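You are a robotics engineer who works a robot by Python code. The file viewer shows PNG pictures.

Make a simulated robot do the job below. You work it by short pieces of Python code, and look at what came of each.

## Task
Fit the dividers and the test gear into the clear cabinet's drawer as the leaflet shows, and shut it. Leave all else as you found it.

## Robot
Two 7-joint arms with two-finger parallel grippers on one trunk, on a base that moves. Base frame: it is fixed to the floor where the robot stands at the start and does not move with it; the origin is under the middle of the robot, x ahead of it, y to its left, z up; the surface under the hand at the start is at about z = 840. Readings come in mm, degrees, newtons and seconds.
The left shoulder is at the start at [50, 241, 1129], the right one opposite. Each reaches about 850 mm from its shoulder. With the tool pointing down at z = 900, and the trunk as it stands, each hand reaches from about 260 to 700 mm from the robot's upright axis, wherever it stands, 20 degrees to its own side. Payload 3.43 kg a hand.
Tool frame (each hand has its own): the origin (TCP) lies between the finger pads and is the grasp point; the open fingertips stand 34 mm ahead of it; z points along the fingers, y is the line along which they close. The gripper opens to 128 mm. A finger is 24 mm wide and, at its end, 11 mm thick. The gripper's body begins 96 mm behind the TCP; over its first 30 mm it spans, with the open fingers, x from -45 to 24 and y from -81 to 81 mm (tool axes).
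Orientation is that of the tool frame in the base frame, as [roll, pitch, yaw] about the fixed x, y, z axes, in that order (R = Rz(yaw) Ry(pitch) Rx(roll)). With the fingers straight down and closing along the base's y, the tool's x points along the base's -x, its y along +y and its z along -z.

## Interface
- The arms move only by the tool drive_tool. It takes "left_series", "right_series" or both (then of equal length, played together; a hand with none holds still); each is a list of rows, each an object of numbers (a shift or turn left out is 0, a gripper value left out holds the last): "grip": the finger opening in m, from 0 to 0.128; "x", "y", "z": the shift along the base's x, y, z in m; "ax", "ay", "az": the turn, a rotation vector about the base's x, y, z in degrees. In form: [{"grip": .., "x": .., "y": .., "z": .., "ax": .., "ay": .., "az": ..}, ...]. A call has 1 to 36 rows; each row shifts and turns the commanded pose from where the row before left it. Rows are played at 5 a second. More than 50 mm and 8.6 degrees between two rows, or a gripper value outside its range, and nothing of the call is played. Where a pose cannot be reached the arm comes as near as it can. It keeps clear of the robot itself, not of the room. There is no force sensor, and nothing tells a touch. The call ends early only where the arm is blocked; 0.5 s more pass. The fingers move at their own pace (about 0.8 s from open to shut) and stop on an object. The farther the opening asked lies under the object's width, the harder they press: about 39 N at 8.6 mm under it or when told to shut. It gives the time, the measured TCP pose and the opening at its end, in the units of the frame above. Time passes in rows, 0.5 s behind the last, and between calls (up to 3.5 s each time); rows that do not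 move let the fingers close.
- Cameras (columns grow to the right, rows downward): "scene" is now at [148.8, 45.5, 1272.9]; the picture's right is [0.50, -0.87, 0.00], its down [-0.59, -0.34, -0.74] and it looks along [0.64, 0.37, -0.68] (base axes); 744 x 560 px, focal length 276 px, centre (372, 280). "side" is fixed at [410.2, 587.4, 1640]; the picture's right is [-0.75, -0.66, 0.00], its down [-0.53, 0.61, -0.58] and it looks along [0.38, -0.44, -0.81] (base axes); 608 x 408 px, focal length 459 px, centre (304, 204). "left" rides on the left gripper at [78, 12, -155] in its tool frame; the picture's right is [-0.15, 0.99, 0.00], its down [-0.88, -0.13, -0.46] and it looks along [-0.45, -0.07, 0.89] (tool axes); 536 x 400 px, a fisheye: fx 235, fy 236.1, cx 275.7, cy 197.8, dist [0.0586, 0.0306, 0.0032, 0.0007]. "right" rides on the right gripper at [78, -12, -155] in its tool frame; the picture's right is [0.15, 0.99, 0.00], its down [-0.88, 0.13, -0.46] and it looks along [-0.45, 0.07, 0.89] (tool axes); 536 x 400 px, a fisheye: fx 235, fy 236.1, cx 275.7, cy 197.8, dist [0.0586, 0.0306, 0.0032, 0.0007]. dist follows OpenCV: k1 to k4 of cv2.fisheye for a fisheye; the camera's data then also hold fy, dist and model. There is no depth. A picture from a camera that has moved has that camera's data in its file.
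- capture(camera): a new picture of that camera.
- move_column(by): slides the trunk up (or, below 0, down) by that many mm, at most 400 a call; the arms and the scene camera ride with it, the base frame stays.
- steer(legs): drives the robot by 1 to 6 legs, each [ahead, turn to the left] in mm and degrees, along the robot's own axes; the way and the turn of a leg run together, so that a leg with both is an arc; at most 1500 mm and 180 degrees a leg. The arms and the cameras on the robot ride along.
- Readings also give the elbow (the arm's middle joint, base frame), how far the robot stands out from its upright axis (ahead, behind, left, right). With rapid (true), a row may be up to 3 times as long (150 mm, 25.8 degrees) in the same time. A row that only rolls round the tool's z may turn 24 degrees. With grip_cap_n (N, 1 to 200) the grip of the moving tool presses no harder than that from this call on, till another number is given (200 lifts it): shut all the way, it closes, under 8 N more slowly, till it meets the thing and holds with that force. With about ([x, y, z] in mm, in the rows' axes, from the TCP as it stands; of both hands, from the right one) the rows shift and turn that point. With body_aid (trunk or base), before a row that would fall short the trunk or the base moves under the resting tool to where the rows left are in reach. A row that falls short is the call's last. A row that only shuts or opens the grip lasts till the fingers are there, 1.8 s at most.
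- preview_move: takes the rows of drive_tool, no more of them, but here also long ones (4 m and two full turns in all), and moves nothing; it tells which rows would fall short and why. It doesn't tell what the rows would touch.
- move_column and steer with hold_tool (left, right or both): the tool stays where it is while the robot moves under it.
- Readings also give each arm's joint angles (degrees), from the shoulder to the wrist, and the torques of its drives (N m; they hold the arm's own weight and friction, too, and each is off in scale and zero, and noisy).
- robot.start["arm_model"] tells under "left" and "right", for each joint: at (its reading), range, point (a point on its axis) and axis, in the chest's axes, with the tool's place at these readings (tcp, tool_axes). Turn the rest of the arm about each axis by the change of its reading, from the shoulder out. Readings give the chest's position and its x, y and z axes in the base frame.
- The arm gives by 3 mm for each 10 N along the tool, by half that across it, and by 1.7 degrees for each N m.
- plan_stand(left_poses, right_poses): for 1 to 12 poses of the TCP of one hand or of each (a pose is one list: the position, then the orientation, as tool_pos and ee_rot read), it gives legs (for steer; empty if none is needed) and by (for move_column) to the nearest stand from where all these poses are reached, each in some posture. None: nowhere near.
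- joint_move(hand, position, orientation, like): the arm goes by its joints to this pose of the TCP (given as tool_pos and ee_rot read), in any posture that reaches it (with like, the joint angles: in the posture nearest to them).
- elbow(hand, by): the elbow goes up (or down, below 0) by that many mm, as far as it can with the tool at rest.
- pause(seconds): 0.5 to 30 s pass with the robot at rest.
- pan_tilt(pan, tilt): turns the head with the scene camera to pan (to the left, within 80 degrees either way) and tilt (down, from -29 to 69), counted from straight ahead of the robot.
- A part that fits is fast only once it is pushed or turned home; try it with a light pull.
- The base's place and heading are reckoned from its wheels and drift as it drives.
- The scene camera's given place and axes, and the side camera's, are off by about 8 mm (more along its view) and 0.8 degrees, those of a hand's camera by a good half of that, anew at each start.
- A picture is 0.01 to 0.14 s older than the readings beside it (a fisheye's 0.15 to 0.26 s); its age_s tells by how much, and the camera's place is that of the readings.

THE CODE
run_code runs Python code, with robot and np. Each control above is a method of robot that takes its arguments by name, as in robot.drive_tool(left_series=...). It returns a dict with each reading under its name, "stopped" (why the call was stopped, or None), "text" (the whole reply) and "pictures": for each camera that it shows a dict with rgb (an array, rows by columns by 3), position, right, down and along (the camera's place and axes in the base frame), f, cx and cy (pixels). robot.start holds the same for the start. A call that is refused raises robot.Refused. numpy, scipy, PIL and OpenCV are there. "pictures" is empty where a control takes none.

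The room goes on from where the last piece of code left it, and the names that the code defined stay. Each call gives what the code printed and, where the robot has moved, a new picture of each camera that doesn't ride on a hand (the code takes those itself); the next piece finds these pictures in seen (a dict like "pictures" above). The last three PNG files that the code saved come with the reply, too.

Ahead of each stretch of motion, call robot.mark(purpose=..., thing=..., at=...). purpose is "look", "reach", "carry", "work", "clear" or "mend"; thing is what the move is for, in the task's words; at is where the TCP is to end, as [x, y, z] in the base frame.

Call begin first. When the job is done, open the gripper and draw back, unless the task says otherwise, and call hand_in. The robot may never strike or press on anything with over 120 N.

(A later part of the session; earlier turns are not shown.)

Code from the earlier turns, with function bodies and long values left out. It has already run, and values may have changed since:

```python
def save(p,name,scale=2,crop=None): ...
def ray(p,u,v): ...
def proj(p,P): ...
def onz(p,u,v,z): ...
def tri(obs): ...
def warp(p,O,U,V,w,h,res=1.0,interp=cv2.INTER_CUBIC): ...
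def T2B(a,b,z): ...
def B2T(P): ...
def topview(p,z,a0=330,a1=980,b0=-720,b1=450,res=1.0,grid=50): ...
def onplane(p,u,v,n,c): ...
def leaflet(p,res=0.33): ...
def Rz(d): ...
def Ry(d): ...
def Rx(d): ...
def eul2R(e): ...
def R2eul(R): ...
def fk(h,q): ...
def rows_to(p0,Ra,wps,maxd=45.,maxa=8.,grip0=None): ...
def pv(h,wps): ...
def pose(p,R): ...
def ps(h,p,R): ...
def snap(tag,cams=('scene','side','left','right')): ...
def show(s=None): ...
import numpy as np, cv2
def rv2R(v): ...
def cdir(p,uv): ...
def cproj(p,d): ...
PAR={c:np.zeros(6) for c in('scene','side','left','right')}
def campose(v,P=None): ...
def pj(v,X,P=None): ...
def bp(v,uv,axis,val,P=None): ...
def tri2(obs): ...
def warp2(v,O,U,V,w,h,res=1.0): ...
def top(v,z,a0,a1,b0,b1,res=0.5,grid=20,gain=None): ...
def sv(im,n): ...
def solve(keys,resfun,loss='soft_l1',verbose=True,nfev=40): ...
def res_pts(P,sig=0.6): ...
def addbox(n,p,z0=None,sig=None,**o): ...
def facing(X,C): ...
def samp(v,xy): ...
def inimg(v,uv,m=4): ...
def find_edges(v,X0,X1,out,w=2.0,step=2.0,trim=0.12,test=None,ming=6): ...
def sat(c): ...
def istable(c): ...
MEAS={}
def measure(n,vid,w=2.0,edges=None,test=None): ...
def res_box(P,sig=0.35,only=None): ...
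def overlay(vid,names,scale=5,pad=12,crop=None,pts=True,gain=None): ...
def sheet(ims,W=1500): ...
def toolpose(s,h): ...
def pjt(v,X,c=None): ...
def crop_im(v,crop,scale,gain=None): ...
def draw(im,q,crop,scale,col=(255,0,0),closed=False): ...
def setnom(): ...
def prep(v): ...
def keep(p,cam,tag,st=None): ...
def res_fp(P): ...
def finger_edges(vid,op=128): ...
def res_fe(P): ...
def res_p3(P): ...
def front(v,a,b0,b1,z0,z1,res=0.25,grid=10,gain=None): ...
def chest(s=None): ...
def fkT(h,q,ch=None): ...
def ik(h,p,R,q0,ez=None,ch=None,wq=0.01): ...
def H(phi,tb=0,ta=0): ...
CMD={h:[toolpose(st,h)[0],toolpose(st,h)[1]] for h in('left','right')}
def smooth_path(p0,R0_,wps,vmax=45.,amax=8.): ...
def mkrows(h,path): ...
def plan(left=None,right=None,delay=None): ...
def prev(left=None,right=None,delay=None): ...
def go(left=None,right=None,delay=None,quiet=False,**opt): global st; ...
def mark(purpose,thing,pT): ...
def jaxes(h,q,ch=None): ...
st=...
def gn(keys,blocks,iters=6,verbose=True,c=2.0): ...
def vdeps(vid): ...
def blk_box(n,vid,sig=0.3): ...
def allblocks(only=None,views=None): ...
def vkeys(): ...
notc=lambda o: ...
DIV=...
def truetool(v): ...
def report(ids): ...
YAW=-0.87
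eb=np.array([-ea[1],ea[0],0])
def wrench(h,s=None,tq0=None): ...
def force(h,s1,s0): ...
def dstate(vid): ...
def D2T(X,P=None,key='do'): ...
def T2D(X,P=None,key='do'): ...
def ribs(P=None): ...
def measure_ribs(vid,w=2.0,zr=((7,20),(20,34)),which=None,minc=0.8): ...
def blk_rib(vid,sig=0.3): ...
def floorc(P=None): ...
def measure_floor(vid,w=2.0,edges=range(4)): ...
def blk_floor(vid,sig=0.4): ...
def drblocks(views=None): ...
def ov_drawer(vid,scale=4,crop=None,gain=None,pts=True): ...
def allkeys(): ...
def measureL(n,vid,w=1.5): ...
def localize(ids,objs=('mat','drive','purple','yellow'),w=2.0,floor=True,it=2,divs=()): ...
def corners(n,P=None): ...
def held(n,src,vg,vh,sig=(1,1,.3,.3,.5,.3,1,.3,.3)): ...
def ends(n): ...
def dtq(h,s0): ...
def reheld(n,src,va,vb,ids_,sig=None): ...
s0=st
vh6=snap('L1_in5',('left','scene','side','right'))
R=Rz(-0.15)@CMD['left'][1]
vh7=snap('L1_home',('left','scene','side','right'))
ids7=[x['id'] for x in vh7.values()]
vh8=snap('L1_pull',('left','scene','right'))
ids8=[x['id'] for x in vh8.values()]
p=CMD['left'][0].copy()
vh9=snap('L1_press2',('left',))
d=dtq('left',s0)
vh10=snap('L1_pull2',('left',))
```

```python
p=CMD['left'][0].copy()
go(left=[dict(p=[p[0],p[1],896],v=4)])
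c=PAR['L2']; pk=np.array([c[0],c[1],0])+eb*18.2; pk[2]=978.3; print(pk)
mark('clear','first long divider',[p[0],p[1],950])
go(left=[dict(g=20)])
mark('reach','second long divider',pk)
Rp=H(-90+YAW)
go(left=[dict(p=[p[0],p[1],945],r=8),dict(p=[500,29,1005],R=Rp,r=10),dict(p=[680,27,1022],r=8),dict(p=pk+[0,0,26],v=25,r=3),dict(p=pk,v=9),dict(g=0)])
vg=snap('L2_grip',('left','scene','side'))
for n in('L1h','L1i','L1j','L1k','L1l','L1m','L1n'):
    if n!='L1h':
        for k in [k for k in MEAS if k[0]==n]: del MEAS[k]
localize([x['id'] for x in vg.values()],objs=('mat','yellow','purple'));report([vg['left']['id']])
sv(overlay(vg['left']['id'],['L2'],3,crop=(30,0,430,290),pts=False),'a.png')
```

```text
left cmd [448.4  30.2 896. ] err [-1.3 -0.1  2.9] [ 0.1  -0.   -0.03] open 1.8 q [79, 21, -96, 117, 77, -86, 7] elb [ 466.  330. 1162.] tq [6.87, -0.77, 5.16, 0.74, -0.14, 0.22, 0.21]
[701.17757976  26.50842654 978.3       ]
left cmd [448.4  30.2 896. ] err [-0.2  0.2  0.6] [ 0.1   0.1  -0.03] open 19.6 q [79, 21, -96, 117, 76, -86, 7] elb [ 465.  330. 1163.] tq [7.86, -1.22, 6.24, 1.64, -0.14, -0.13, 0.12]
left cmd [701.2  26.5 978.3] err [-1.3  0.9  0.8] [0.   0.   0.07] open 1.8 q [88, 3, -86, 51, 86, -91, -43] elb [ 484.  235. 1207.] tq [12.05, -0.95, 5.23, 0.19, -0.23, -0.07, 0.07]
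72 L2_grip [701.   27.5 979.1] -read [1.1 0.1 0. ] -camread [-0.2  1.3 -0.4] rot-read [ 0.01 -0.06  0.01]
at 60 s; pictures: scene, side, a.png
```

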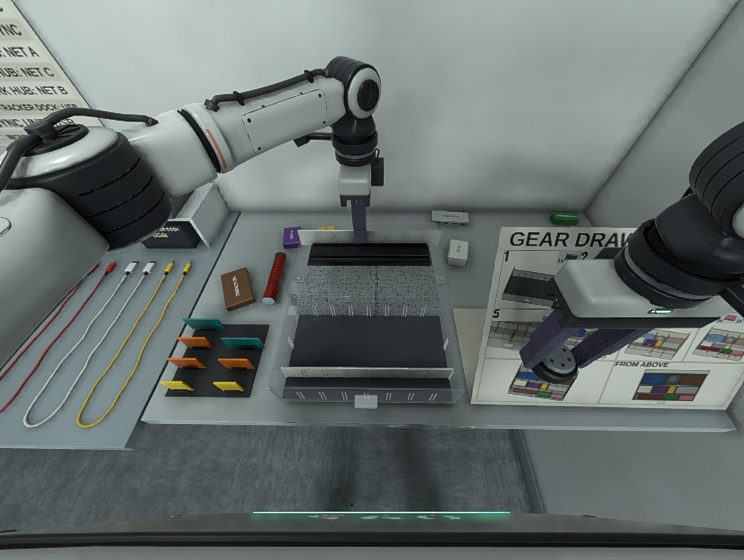

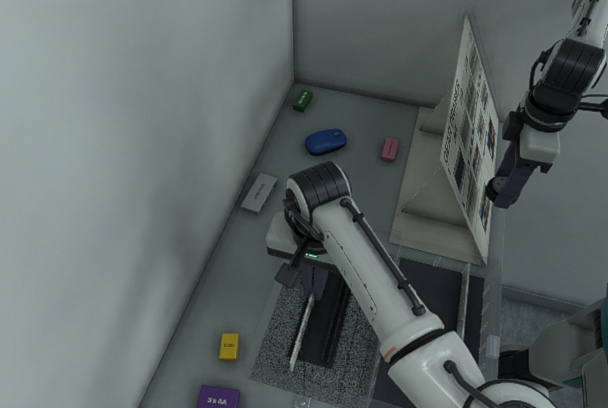

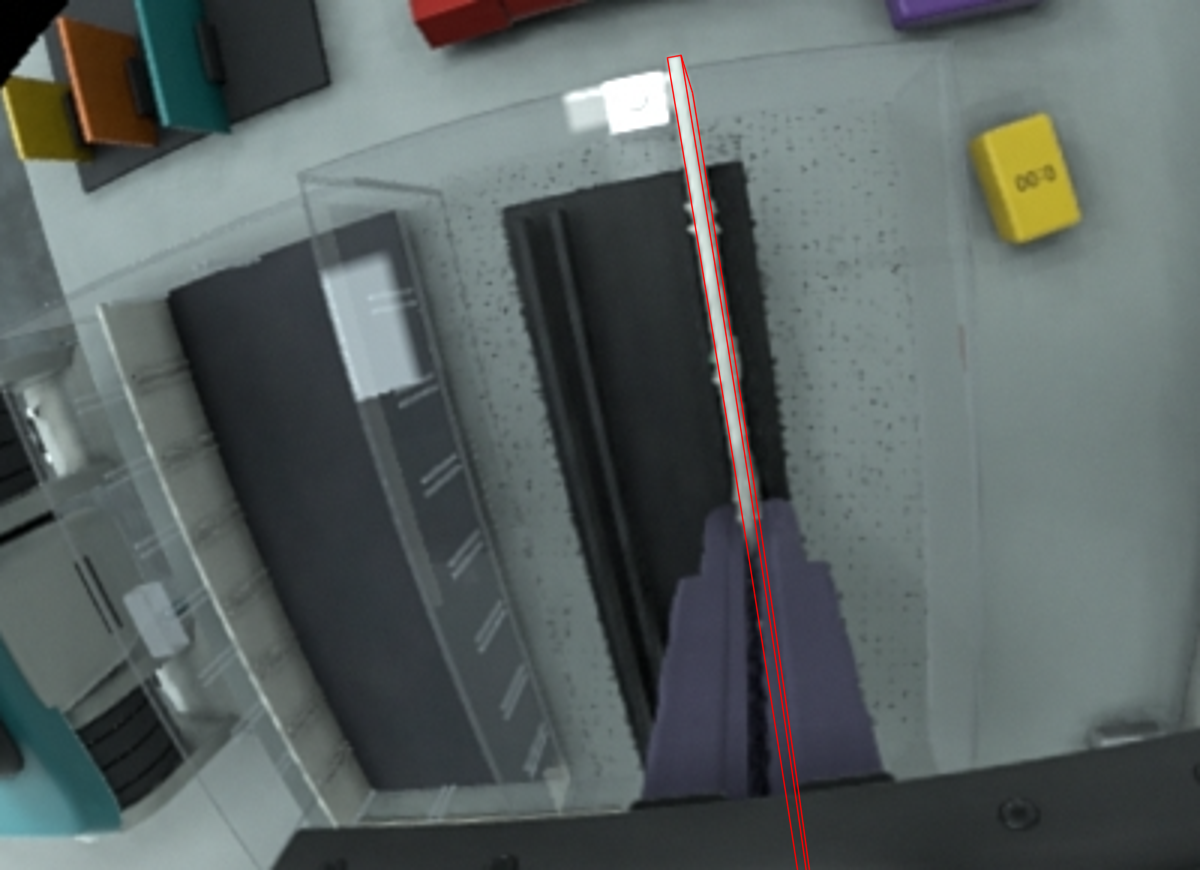

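```python
s2=D2T([PAR['dg'][6],18.2,0]); print(s2)
hv=np.array([s2[0]+0.2,s2[1],968.])
mark('carry','second long divider',[s2[0],s2[1],899])
Rp2=Rz(-0.12)@Rp
go(left=[dict(p=pk+[0,0,16],v=10),dict(p=pk+[-6,0,30],r=5),dict(p=[550,28.6,1002],R=Rp2,r=8),dict(p=hv+[0,0,11],r=3),dict(p=hv,v=6)])
vh=snap('L2_hover',('left','scene','side','right')); ids=[x['id'] for x in vh.values()]
localize(ids,objs=('mat',),divs=list(DIV)); report(ids[:1])
PAR['L2'][3:6]=PAR['L1h'][3:6]
reheld('L2h','L2',vg['left'],vh['left'],ids,sig=(1,.7,.3,.05,.1,.1,1,.3,.3)); print('u2',PAR['dg'][6])
sv(sheet([overlay(ids[0],['L2h'],5,crop=(225,5,310,200)),overlay(ids[3],['L2h'],6,5),overlay(ids[1],['L2h'],6,6),overlay(ids[2],['L2h'],4,crop=(410,240,480,408))],1700),'a.png')
```

```text
[502.38223756  29.25925575 846.9661489 ]
left cmd [502.6  29.3 968. ] err [-1.   0.3 -1.5] [0.   0.   0.19] open 1.8 q [86, 21, -89, 108, 86, -91, -3] elb [ 469.  328. 1199.] tq [8.75, -0.5, 6.73, 0.78, -0.18, -0.12, 0.14]
75 L2_hover [502.2  29.6 968.6] -read [0.6 0.  2.1] -camread [1.3 0.4 0.9] rot-read [0.06 0.03 0.04]
L2h prior (array([  94.69, -145.62,   68.46]), array([ 94.55, 144.43,  68.71]))
L2h fit   (array([  94.58, -146.46,   68.  ]), array([ 94.69, 143.6 ,  68.44])) [-0.91, 0.09, -0.27]
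u2 94.66685577531601
at 62 s; pictures: scene, side, a.png
```

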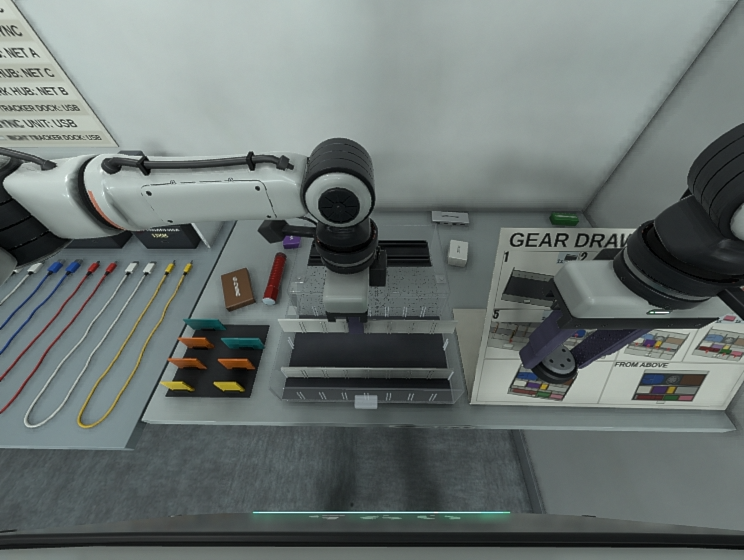

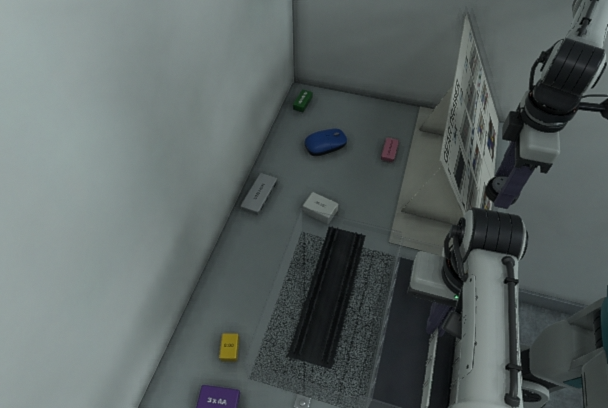

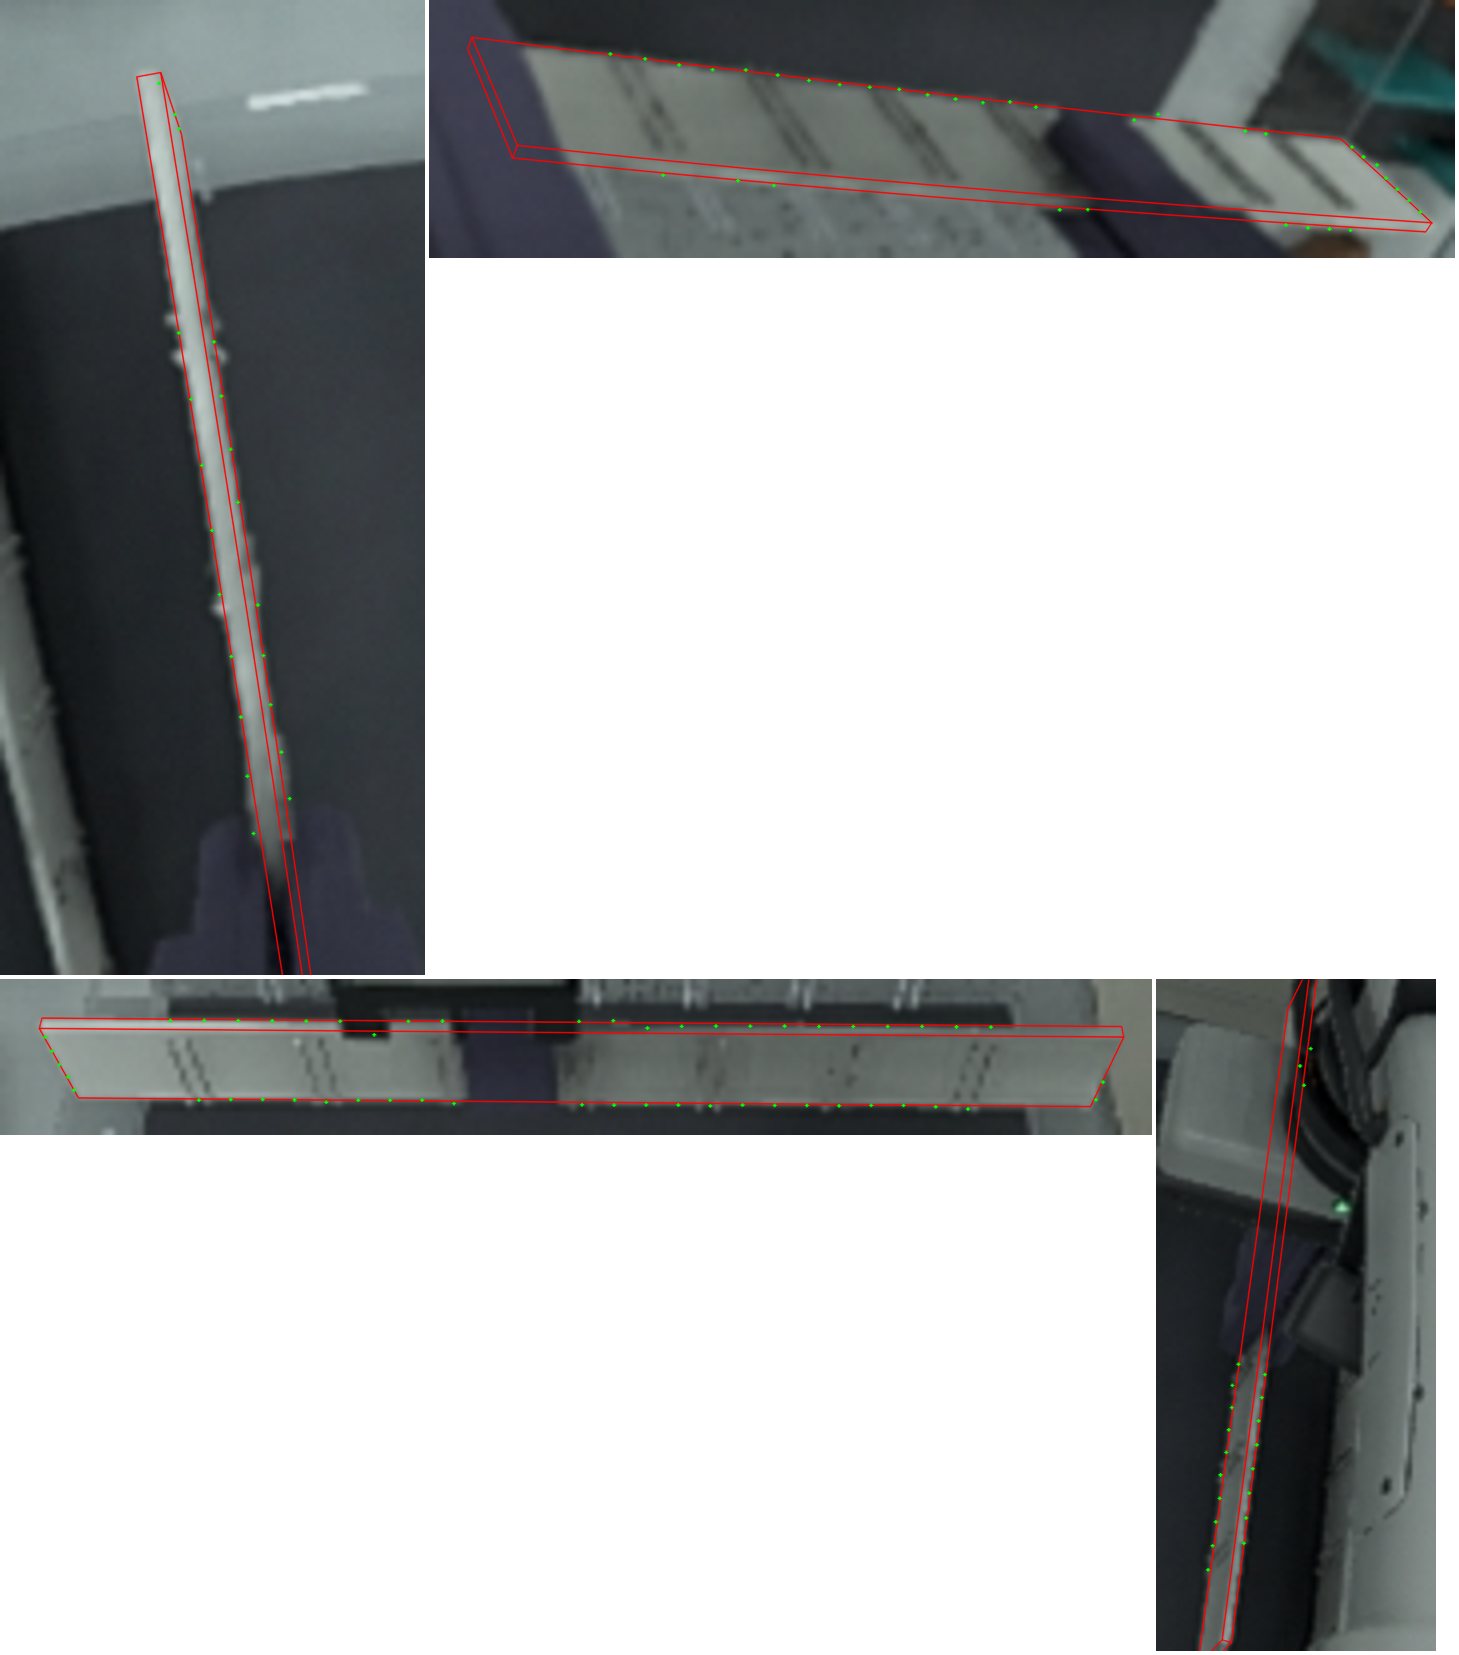

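```python
s0=st
mark('work','second long divider, into its slots',[s2[0],s2[1],898])
p=CMD['left'][0]+[0.02,1.55,0]
go(left=[dict(p=p+[0,0,-0.5],n=2),dict(p=p+[0,0,-9],v=4.5)]); d=dtq('left',s0); print(d)
if abs(d[4:6]).max()<0.25:
    go(left=[dict(p=p+[0,0,-27],v=6)]); print(dtq('left',s0))
vh2=snap('L2_in1',('left','scene','side','right')); ids2=[x['id'] for x in vh2.values()]
localize(ids2,objs=('mat',),divs=list(DIV)); report(ids2[:1])
reheld('L2i','L2h',vh['left'],vh2['left'],ids2)
sv(sheet([crop_im(vh2['left'],(225,5,310,100),6),overlay(ids2[3],['L2i'],6,9)],1700),'a.png')
```

```text
left cmd [502.6  30.8 959. ] err [-1.1  0.1  0.8] [-0.1   0.    0.09] open 1.8 q [85, 21, -90, 109, 85, -90, -3] elb [ 470.  330. 1195.] tq [8.93, -0.26, 5.86, 0.15, -0.22, -0.99, 0.14]
[ 0.18  0.24 -0.87 -0.63 -0.04 -0.87  0.  ]
79 L2_in1 [502.   30.9 961.8] -read [ 0.5 -0.1  2. ] -camread [-0.4  0.3  1. ] rot-read [0.05 0.04 0.06]
L2i prior (array([  94.06, -145.3 ,   61.58]), array([ 94.61, 144.76,  61.46]))
L2i fit   (array([  94.53, -145.18,   61.11]), array([ 94.52, 144.9 ,  61.61])) [-0.88, 0.1, -0.32]
at 63 s; pictures: scene, side, a.png
```

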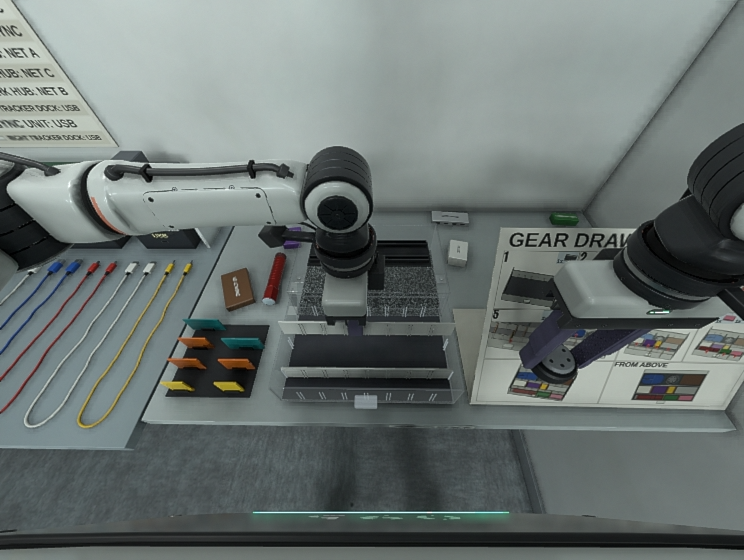

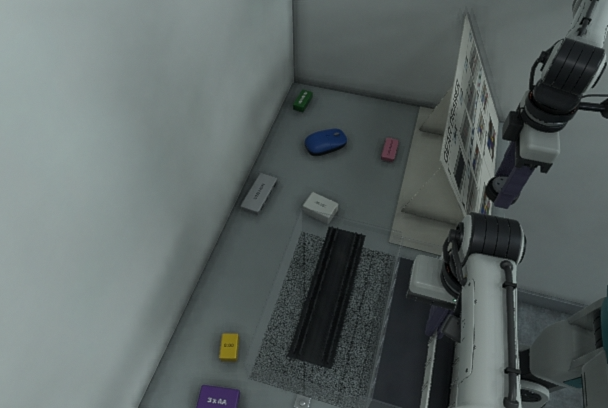

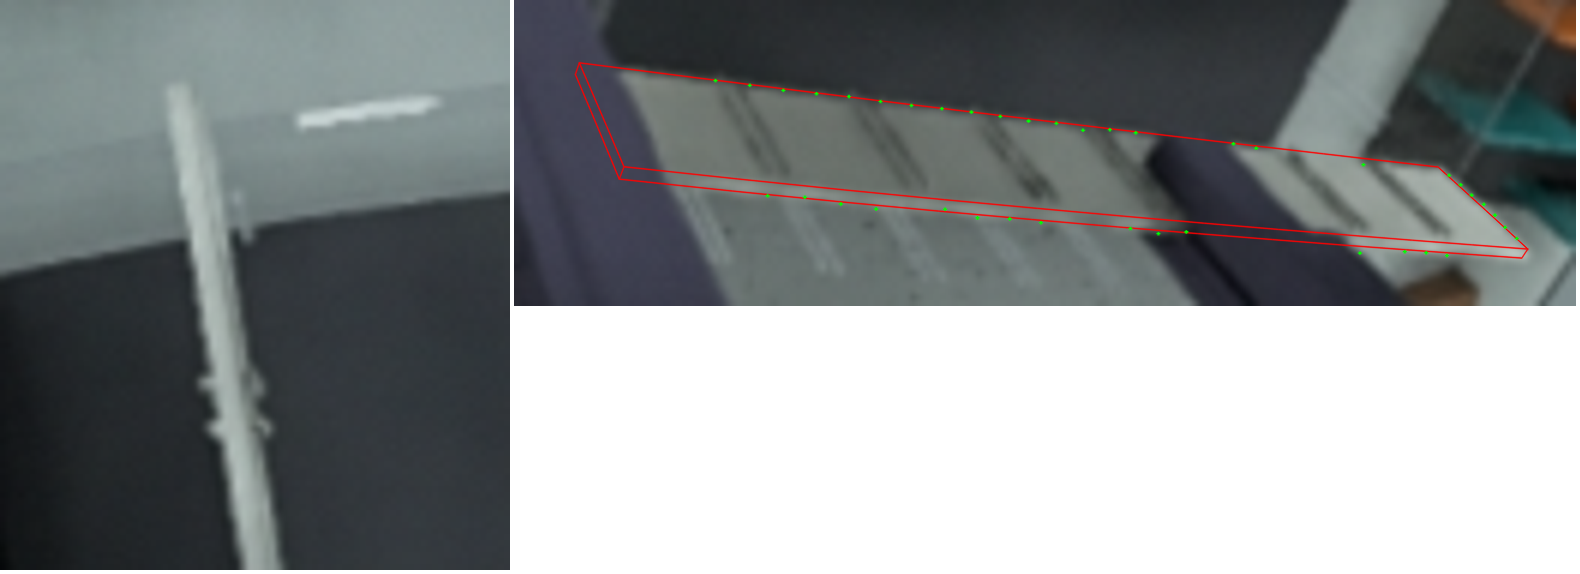

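```python
p=CMD['left'][0]+[0,0.9,0]
go(left=[dict(p=p+[0,0,0.5],n=2)]); d=dtq('left',s0); print(d)
if abs(d[5])<0.45:
    go(left=[dict(p=p+[0,-0.3,-18],v=6)]); print(dtq('left',s0))
vh3=snap('L2_in2',('left','scene','side','right')); ids3=[x['id'] for x in vh3.values()]
localize(ids3,objs=('mat',),divs=list(DIV)); report(ids3[:1])
reheld('L2j','L2i',vh2['left'],vh3['left'],ids3)
```

```text
left cmd [502.6  31.7 959.5] err [-1.1 -0.5  0.6] [-0.2  -0.1  -0.01] open 1.8 q [85, 21, -90, 109, 85, -90, -3] elb [ 471.  328. 1196.] tq [8.59, 0.6, 5.76, 0.54, -0.23, -1.42, 0.08]
[-0.16  1.1  -0.97 -0.24 -0.05 -1.3  -0.06]
83 L2_in2 [501.8  31.  960.3] -read [ 0.4 -0.2  0.2] -camread [-0.3  0.9  0.1] rot-read [0.08 0.06 0.18]
L2j prior (array([  94.52, -145.12,   59.74]), array([ 94.4 , 144.96,  59.91]))
L2j fit   (array([  94.98, -145.24,   58.79]), array([ 94.38, 144.85,  60.79])) [-0.77, 0.39, -0.45]
at 64 s; pictures: scene, side
```

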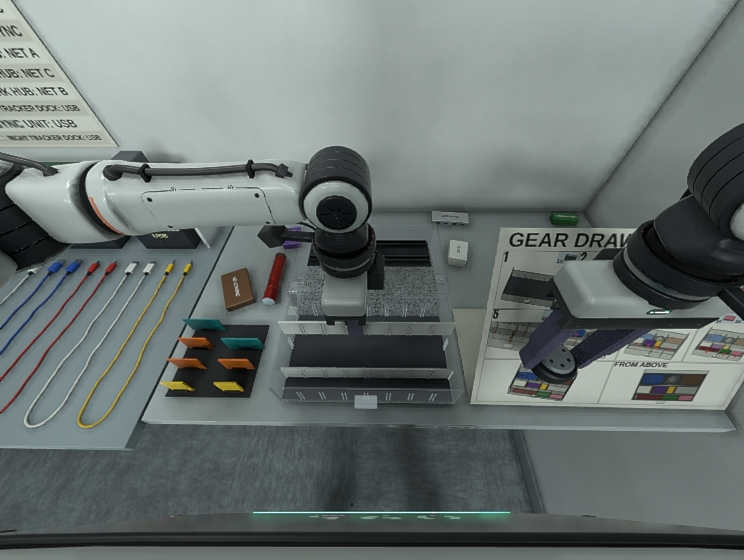

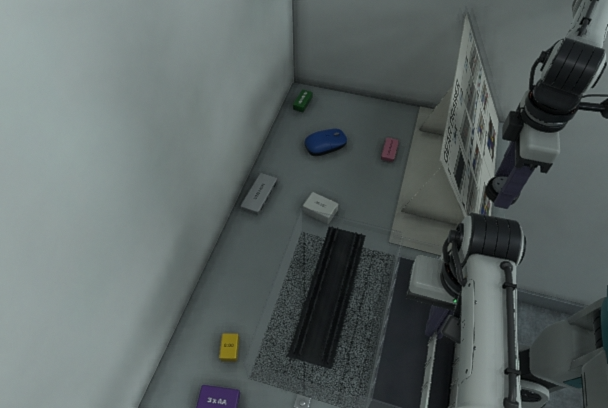

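```python
p=CMD['left'][0]+[0,-1.6,0]
go(left=[dict(p=p+[0,0,-1]),dict(p=p+[0,0,-20],v=6.5)]); d=dtq('left',s0); print(d)
vh4=snap('L2_in3',('left','scene','side','right')); ids4=[x['id'] for x in vh4.values()]
localize(ids4,objs=('mat',),divs=list(DIV)); report(ids4[:1])
reheld('L2k','L2h',vh['left'],vh4['left'],ids4)
sv(sheet([crop_im(vh4['left'],(225,5,310,100),6),overlay(ids4[3],['L2k'],6,9)],1700),'a.png')
```

```text
left cmd [502.6  30.1 939.5] err [0.5 1.  0.3] [-0.1   0.1   0.09] open 1.8 q [83, 21, -91, 108, 83, -89, -4] elb [ 468.  329. 1185.] tq [8.85, -0.9, 6.53, 0.42, -0.15, -0.14, 0.08]
[ 0.1  -0.4  -0.2  -0.36  0.03 -0.02 -0.06]
87 L2_in3 [502.8  30.9 940.8] -read [-0.3 -0.2  1. ] -camread [0.4 0.8 1.6] rot-read [ 0.06 -0.03  0.07]
L2k prior (array([  94.93, -145.28,   40.5 ]), array([ 95.42, 144.77,  40.45]))
L2k fit   (array([  95.5 , -145.2 ,   40.11]), array([ 95.27, 144.85,  40.62])) [-0.84, 0.1, -0.28]
at 65 s; pictures: scene, side, a.png
```

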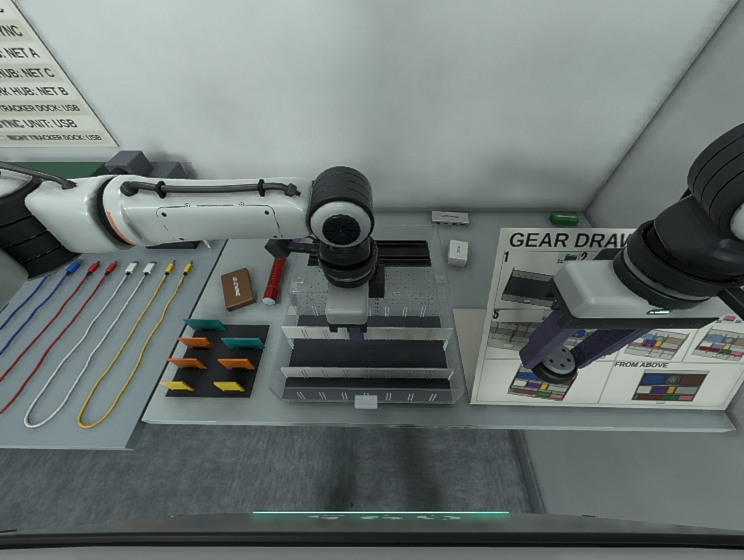

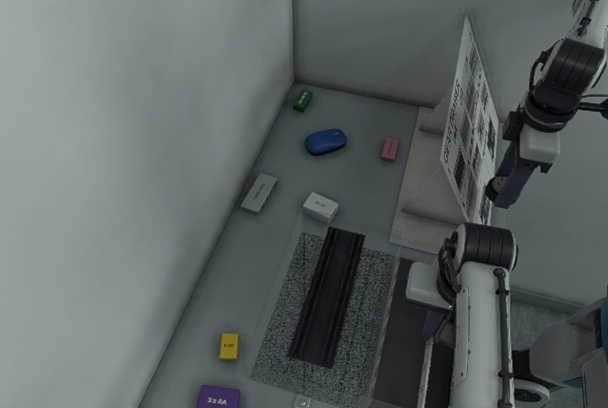

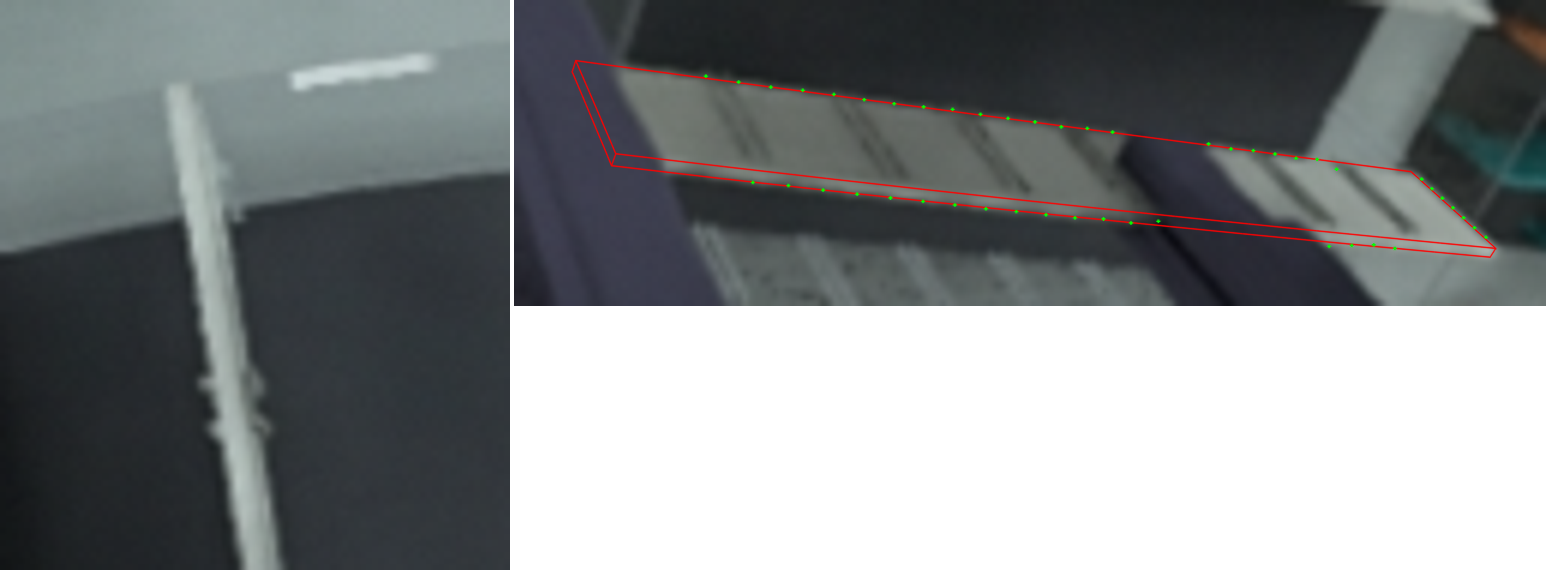

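```python
s0=st
p=CMD['left'][0]+[-0.7,0,0]
go(left=[dict(p=p+[0,0,-1],n=2),dict(p=p+[0,0,-9],v=4)]); f=force('left',st,s0); print(dtq('left',s0),np.round(f,1))
if f[2]>-4.5:
    go(left=[dict(p=[p[0],p[1],904],v=9),dict(p=[p[0],p[1],892],v=6)]); print(dtq('left',s0),np.round(force('left',st,s0),1))
vh5=snap('L2_in4',('left','scene','side','right')); ids5=[x['id'] for x in vh5.values()]
localize(ids5,objs=('mat',),divs=list(DIV)); report(ids5[:1])
reheld('L2l','L2k',vh4['left'],vh5['left'],ids5,sig=(.7,.7,.3,.05,.1,.1,2,1.5,.5))
sv(sheet([crop_im(vh5['left'],(225,5,310,100),6),overlay(ids5[3],['L2l'],6,9,pts=False)],1700),'a.png')
```

```text
left cmd [501.9  30.1 930.5] err [ 0.1 -0.2  5.3] [-0.1   0.    0.09] open 1.8 q [83, 21, -91, 108, 82, -88, -4] elb [ 469.  329. 1184.] tq [6.39, -0.98, 3.79, 0.66, -0.32, 0.46, 0.11]
[-2.46 -0.08 -2.74  0.24 -0.17  0.6   0.03] [ 0.7 -2.2 -9.7 -0.  -0.   0. ]
91 L2_in4 [501.7  30.6 936.3] -read [-0.3  0.7  0.5] -camread [-0.6  0.9  0.2] rot-read [0.09 0.   0.08]
L2l prior (array([  94.48, -145.43,   35.51]), array([ 94.22, 144.61,  36.18]))
L2l fit   (array([  95.08, -145.5 ,   34.61]), array([ 94.14, 144.54,  36.56])) [-0.7, 0.38, -0.43]
at 66 s; pictures: scene, side, a.png
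```

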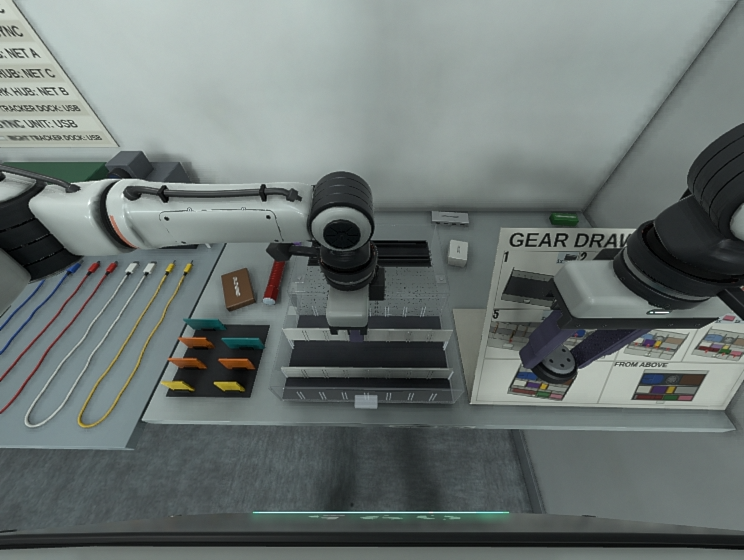

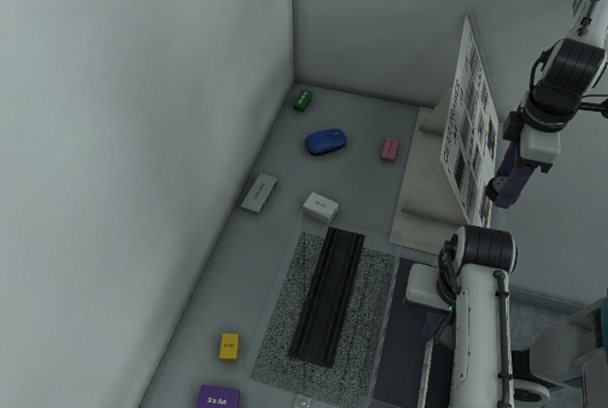

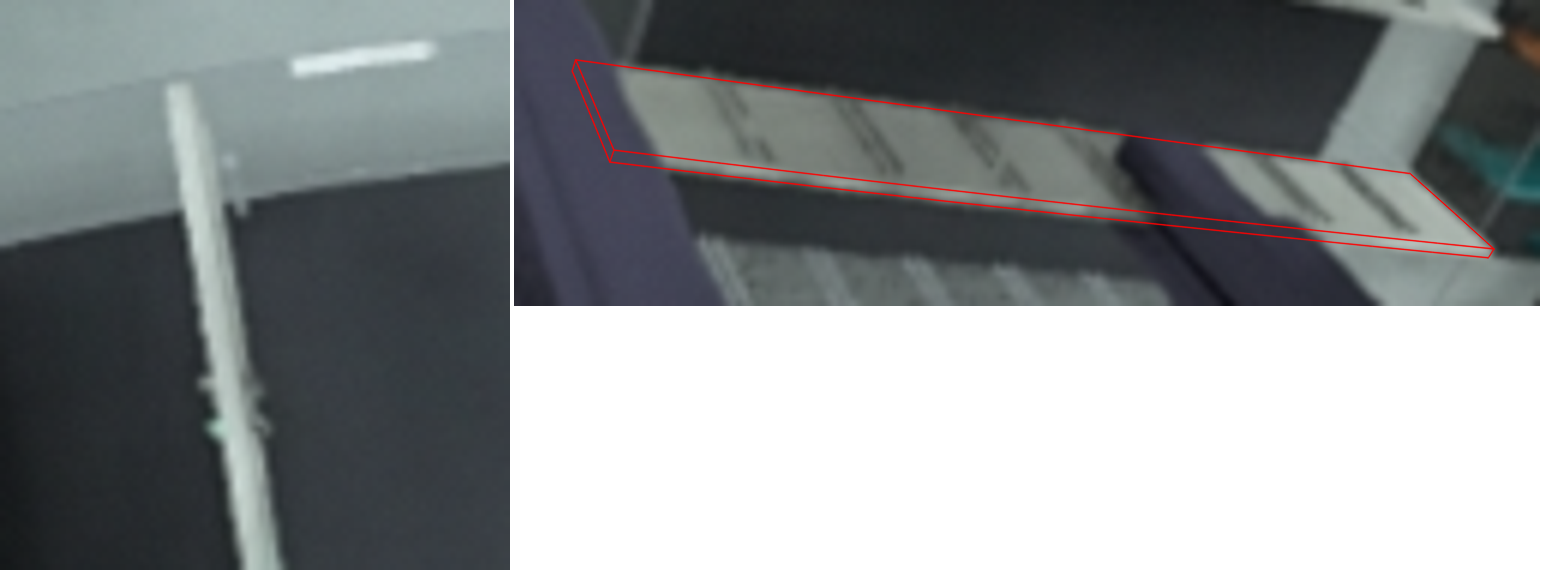

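```python
p=CMD['left'][0]+[0.9,0,2.0]; R=Rz(-0.12)@CMD['left'][1]
go(left=[dict(p=p,R=R,n=2),dict(p=p+[0,0,-2.5],n=1)]); f=force('left',st,s0); print(dtq('left',s0),np.round(f,1))
if f[2]>-4.5:
    go(left=[dict(p=[p[0]-0.3,p[1],904],v=9),dict(p=[p[0]-0.3,p[1],892],v=6)]); print(dtq('left',s0),np.round(force('left',st,s0),1))
vh6=snap('L2_in5',('left','scene','side','right')); ids6=[x['id'] for x in vh6.values()]
localize(ids6,objs=('mat',),divs=list(DIV)); report(ids6[:1])
reheld('L2m','L2k',vh4['left'],vh6['left'],ids6,sig=(.7,.7,.3,.05,.1,.1,2,1.5,.5))
sv(sheet([crop_im(vh6['left'],(225,5,310,100),6),overlay(ids6[3],['L2m'],6,9,pts=False)],1700),'a.png')
```

```text
left cmd [502.8  30.1 930. ] err [-0.8 -0.2  5.8] [-0.1   0.    0.21] open 1.8 q [83, 21, -91, 108, 82, -88, -4] elb [ 465.  328. 1183.] tq [5.83, -0.61, 3.53, 0.55, -0.36, 0.67, 0.08]
[-3.02  0.29 -3.    0.13 -0.21  0.81  0.  ] [  0.9  -3.  -11.5  -0.   -0.   -0. ]
95 L2_in5 [501.8  30.6 936.2] -read [-0.2  0.6  0.4] -camread [-0.6  0.9  0.2] rot-read [ 0.09 -0.    0.08]
L2m prior (array([  94.53, -145.48,   35.42]), array([ 94.27, 144.57,  36.09]))
L2m fit   (array([  94.75, -145.37,   34.92]), array([ 94.22, 144.66,  36.44])) [-0.78, 0.3, -0.31]
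at 67 s; pictures: scene, side, a.png
```

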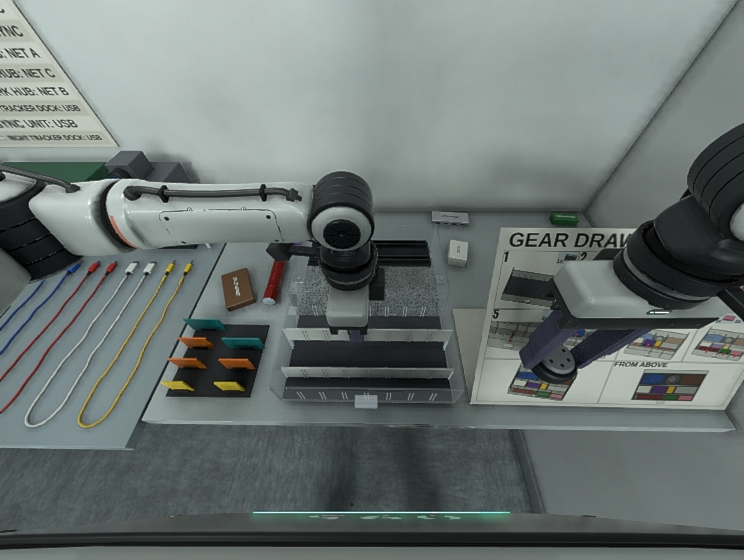

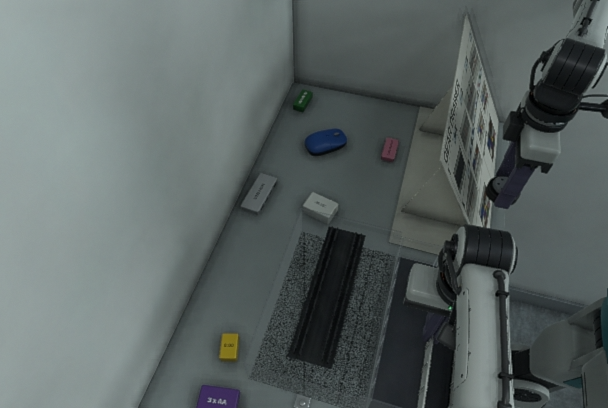

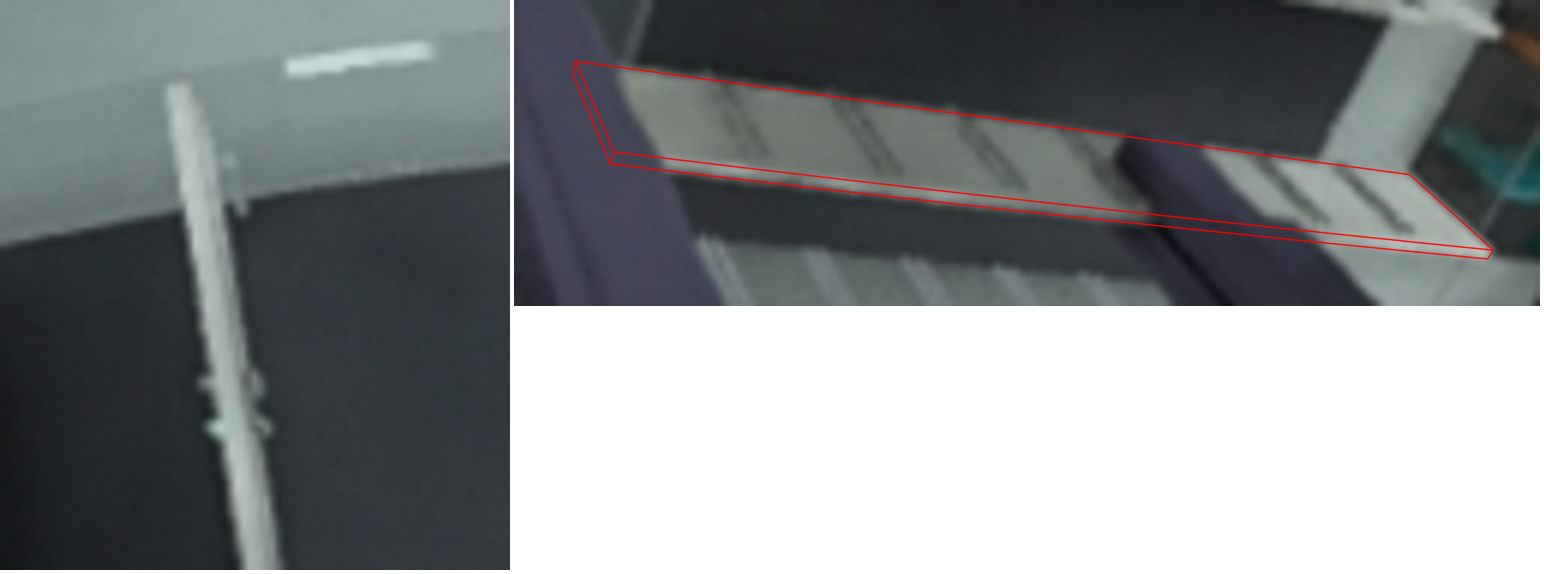

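```python
p=CMD['left'][0].copy(); p[2]=934.3
go(left=[dict(p=p,n=1),dict(n=1)]); f=force('left',st,s0); print(dtq('left',s0),np.round(f,1))
vh7=snap('L2_in6',('left','scene','side','right')); ids7=[x['id'] for x in vh7.values()]
localize(ids7,objs=('mat',),divs=list(DIV)); report(ids7[:1])
reheld('L2n','L2k',vh4['left'],vh7['left'],ids7,sig=(.7,.7,.3,.05,.1,.1,2,1.5,.5))
sv(sheet([crop_im(x['left'],(235,10,285,50),8) for x in(vh4,vh6,vh7)],1700),'a.png')
```

```text
left cmd [502.8  30.1 934.3] err [-0.7 -0.2  1.6] [-0.1   0.1   0.21] open 1.8 q [83, 21, -91, 108, 82, -88, -4] elb [ 465.  328. 1183.] tq [8.0, -0.8, 5.87, 0.7, -0.21, 0.12, 0.1]
[-0.85  0.1  -0.66  0.28 -0.06  0.26  0.02] [ 0.2 -1.  -2.8 -0.  -0.   0. ]
99 L2_in6 [502.   30.6 936.2] -read [-0.1  0.7  0.3] -camread [-0.5  0.9  0.1] rot-read [ 0.09 -0.02  0.06]
L2n prior (array([  94.57, -145.49,   35.4 ]), array([ 94.38, 144.55,  36.06]))
L2n fit   (array([  94.68, -145.35,   35.11]), array([ 94.29, 144.7 ,  36.23])) [-0.81, 0.22, -0.17]
at 68 s; pictures: scene, side, a.png
```

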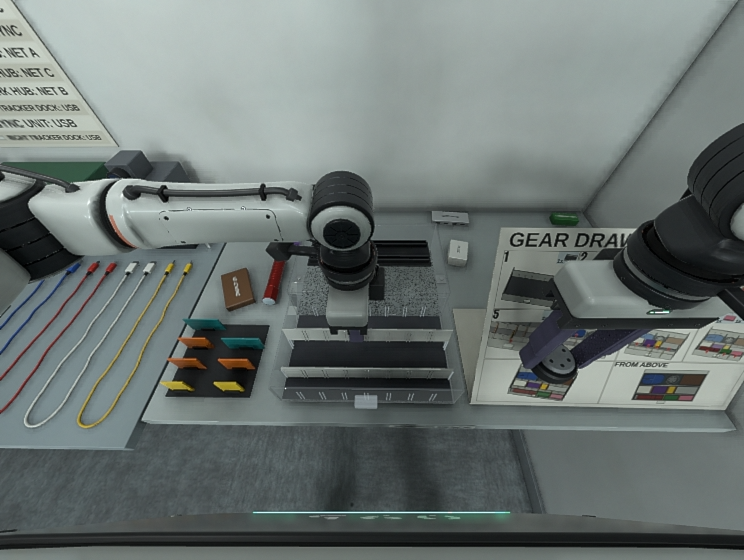

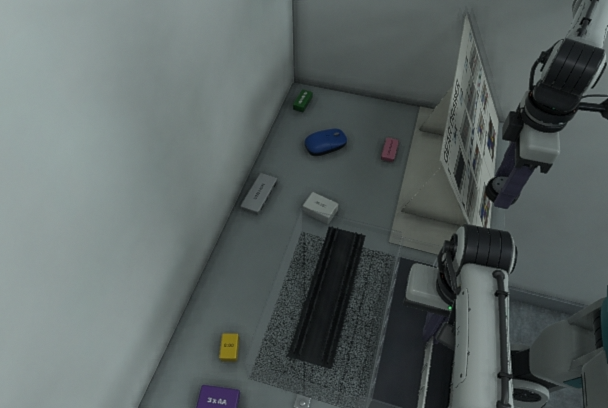

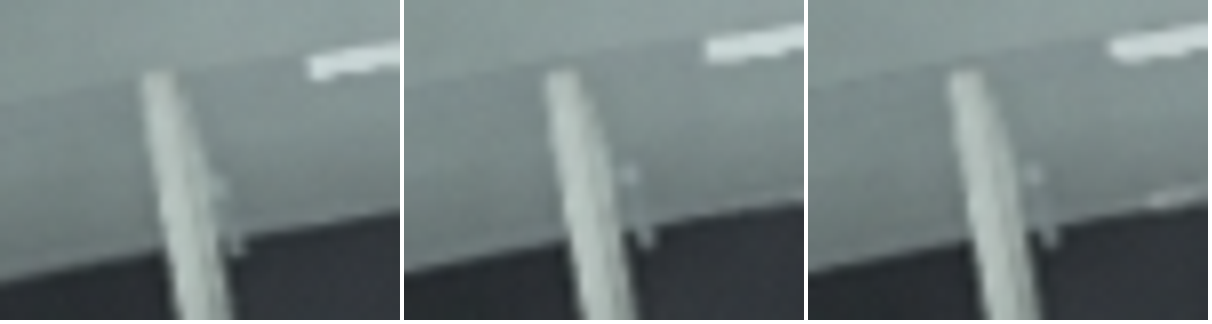

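```python
p=CMD['left'][0]+[0.9,0,0]
go(left=[dict(p=p,n=3),dict(p=p+[0,0,-2.5])]); f=force('left',st,s0); print(dtq('left',s0),np.round(f,1))
if f[2]>-3.5:
    go(left=[dict(p=[p[0]-0.7,p[1],904],v=9),dict(p=[p[0]-0.9,p[1],892],v=6)]); print(dtq('left',s0),np.round(force('left',st,s0),1))
vh8=snap('L2_in7',('left','scene','side','right')); ids8=[x['id'] for x in vh8.values()]
localize(ids8,objs=('mat',),divs=list(DIV)); report(ids8[:1])
reheld('L2o','L2k',vh4['left'],vh8['left'],ids8,sig=(.7,.7,.3,.05,.1,.1,2,1.5,.5))
sv(sheet([crop_im(vh8['left'],(225,5,310,100),6),overlay(ids8[3],['L2o'],6,9,pts=False)],1700),'a.png')
```

```text
left cmd [503.7  30.1 931.8] err [-1.3 -0.3  0.6] [0.   0.2  0.21] open 1.8 q [82, 21, -92, 108, 82, -88, -4] elb [ 467.  327. 1178.] tq [9.47, -1.13, 6.63, 1.47, -0.19, -0.23, 0.14]
[ 0.62 -0.23  0.1   1.05 -0.04 -0.09  0.06] [-0.   0.3  1.6  0.  -0.   0. ]
left cmd [502.8  30.1 892. ] err [-1.4  0.4  6.8] [-0.1   0.    0.21] open 1.8 q [81, 20, -95, 106, 79, -85, -4] elb [ 465.  327. 1165.] tq [4.93, -1.27, 2.13, -0.37, -0.49, 0.71, 0.06]
[-3.92 -0.37 -4.4  -0.79 -0.34  0.85 -0.02] [  1.5  -3.1 -16.2   0.   -0.   -0. ]
103 L2_in7 [502.1  30.8 899.9] -read [0.8 0.3 1.1] -camread [0.8 0.3 0.7] rot-read [ 0.08 -0.1   0.14]
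L2o prior (array([  95.13, -145.27,   -0.83]), array([ 94.58, 144.78,  -0.24]))
L2o fit   (array([  95.66, -145.19,   -1.07]), array([ 94.27, 144.87,   0.69])) [-0.61, 0.35, -0.34]
at 70 s; pictures: scene, side, a.png
```

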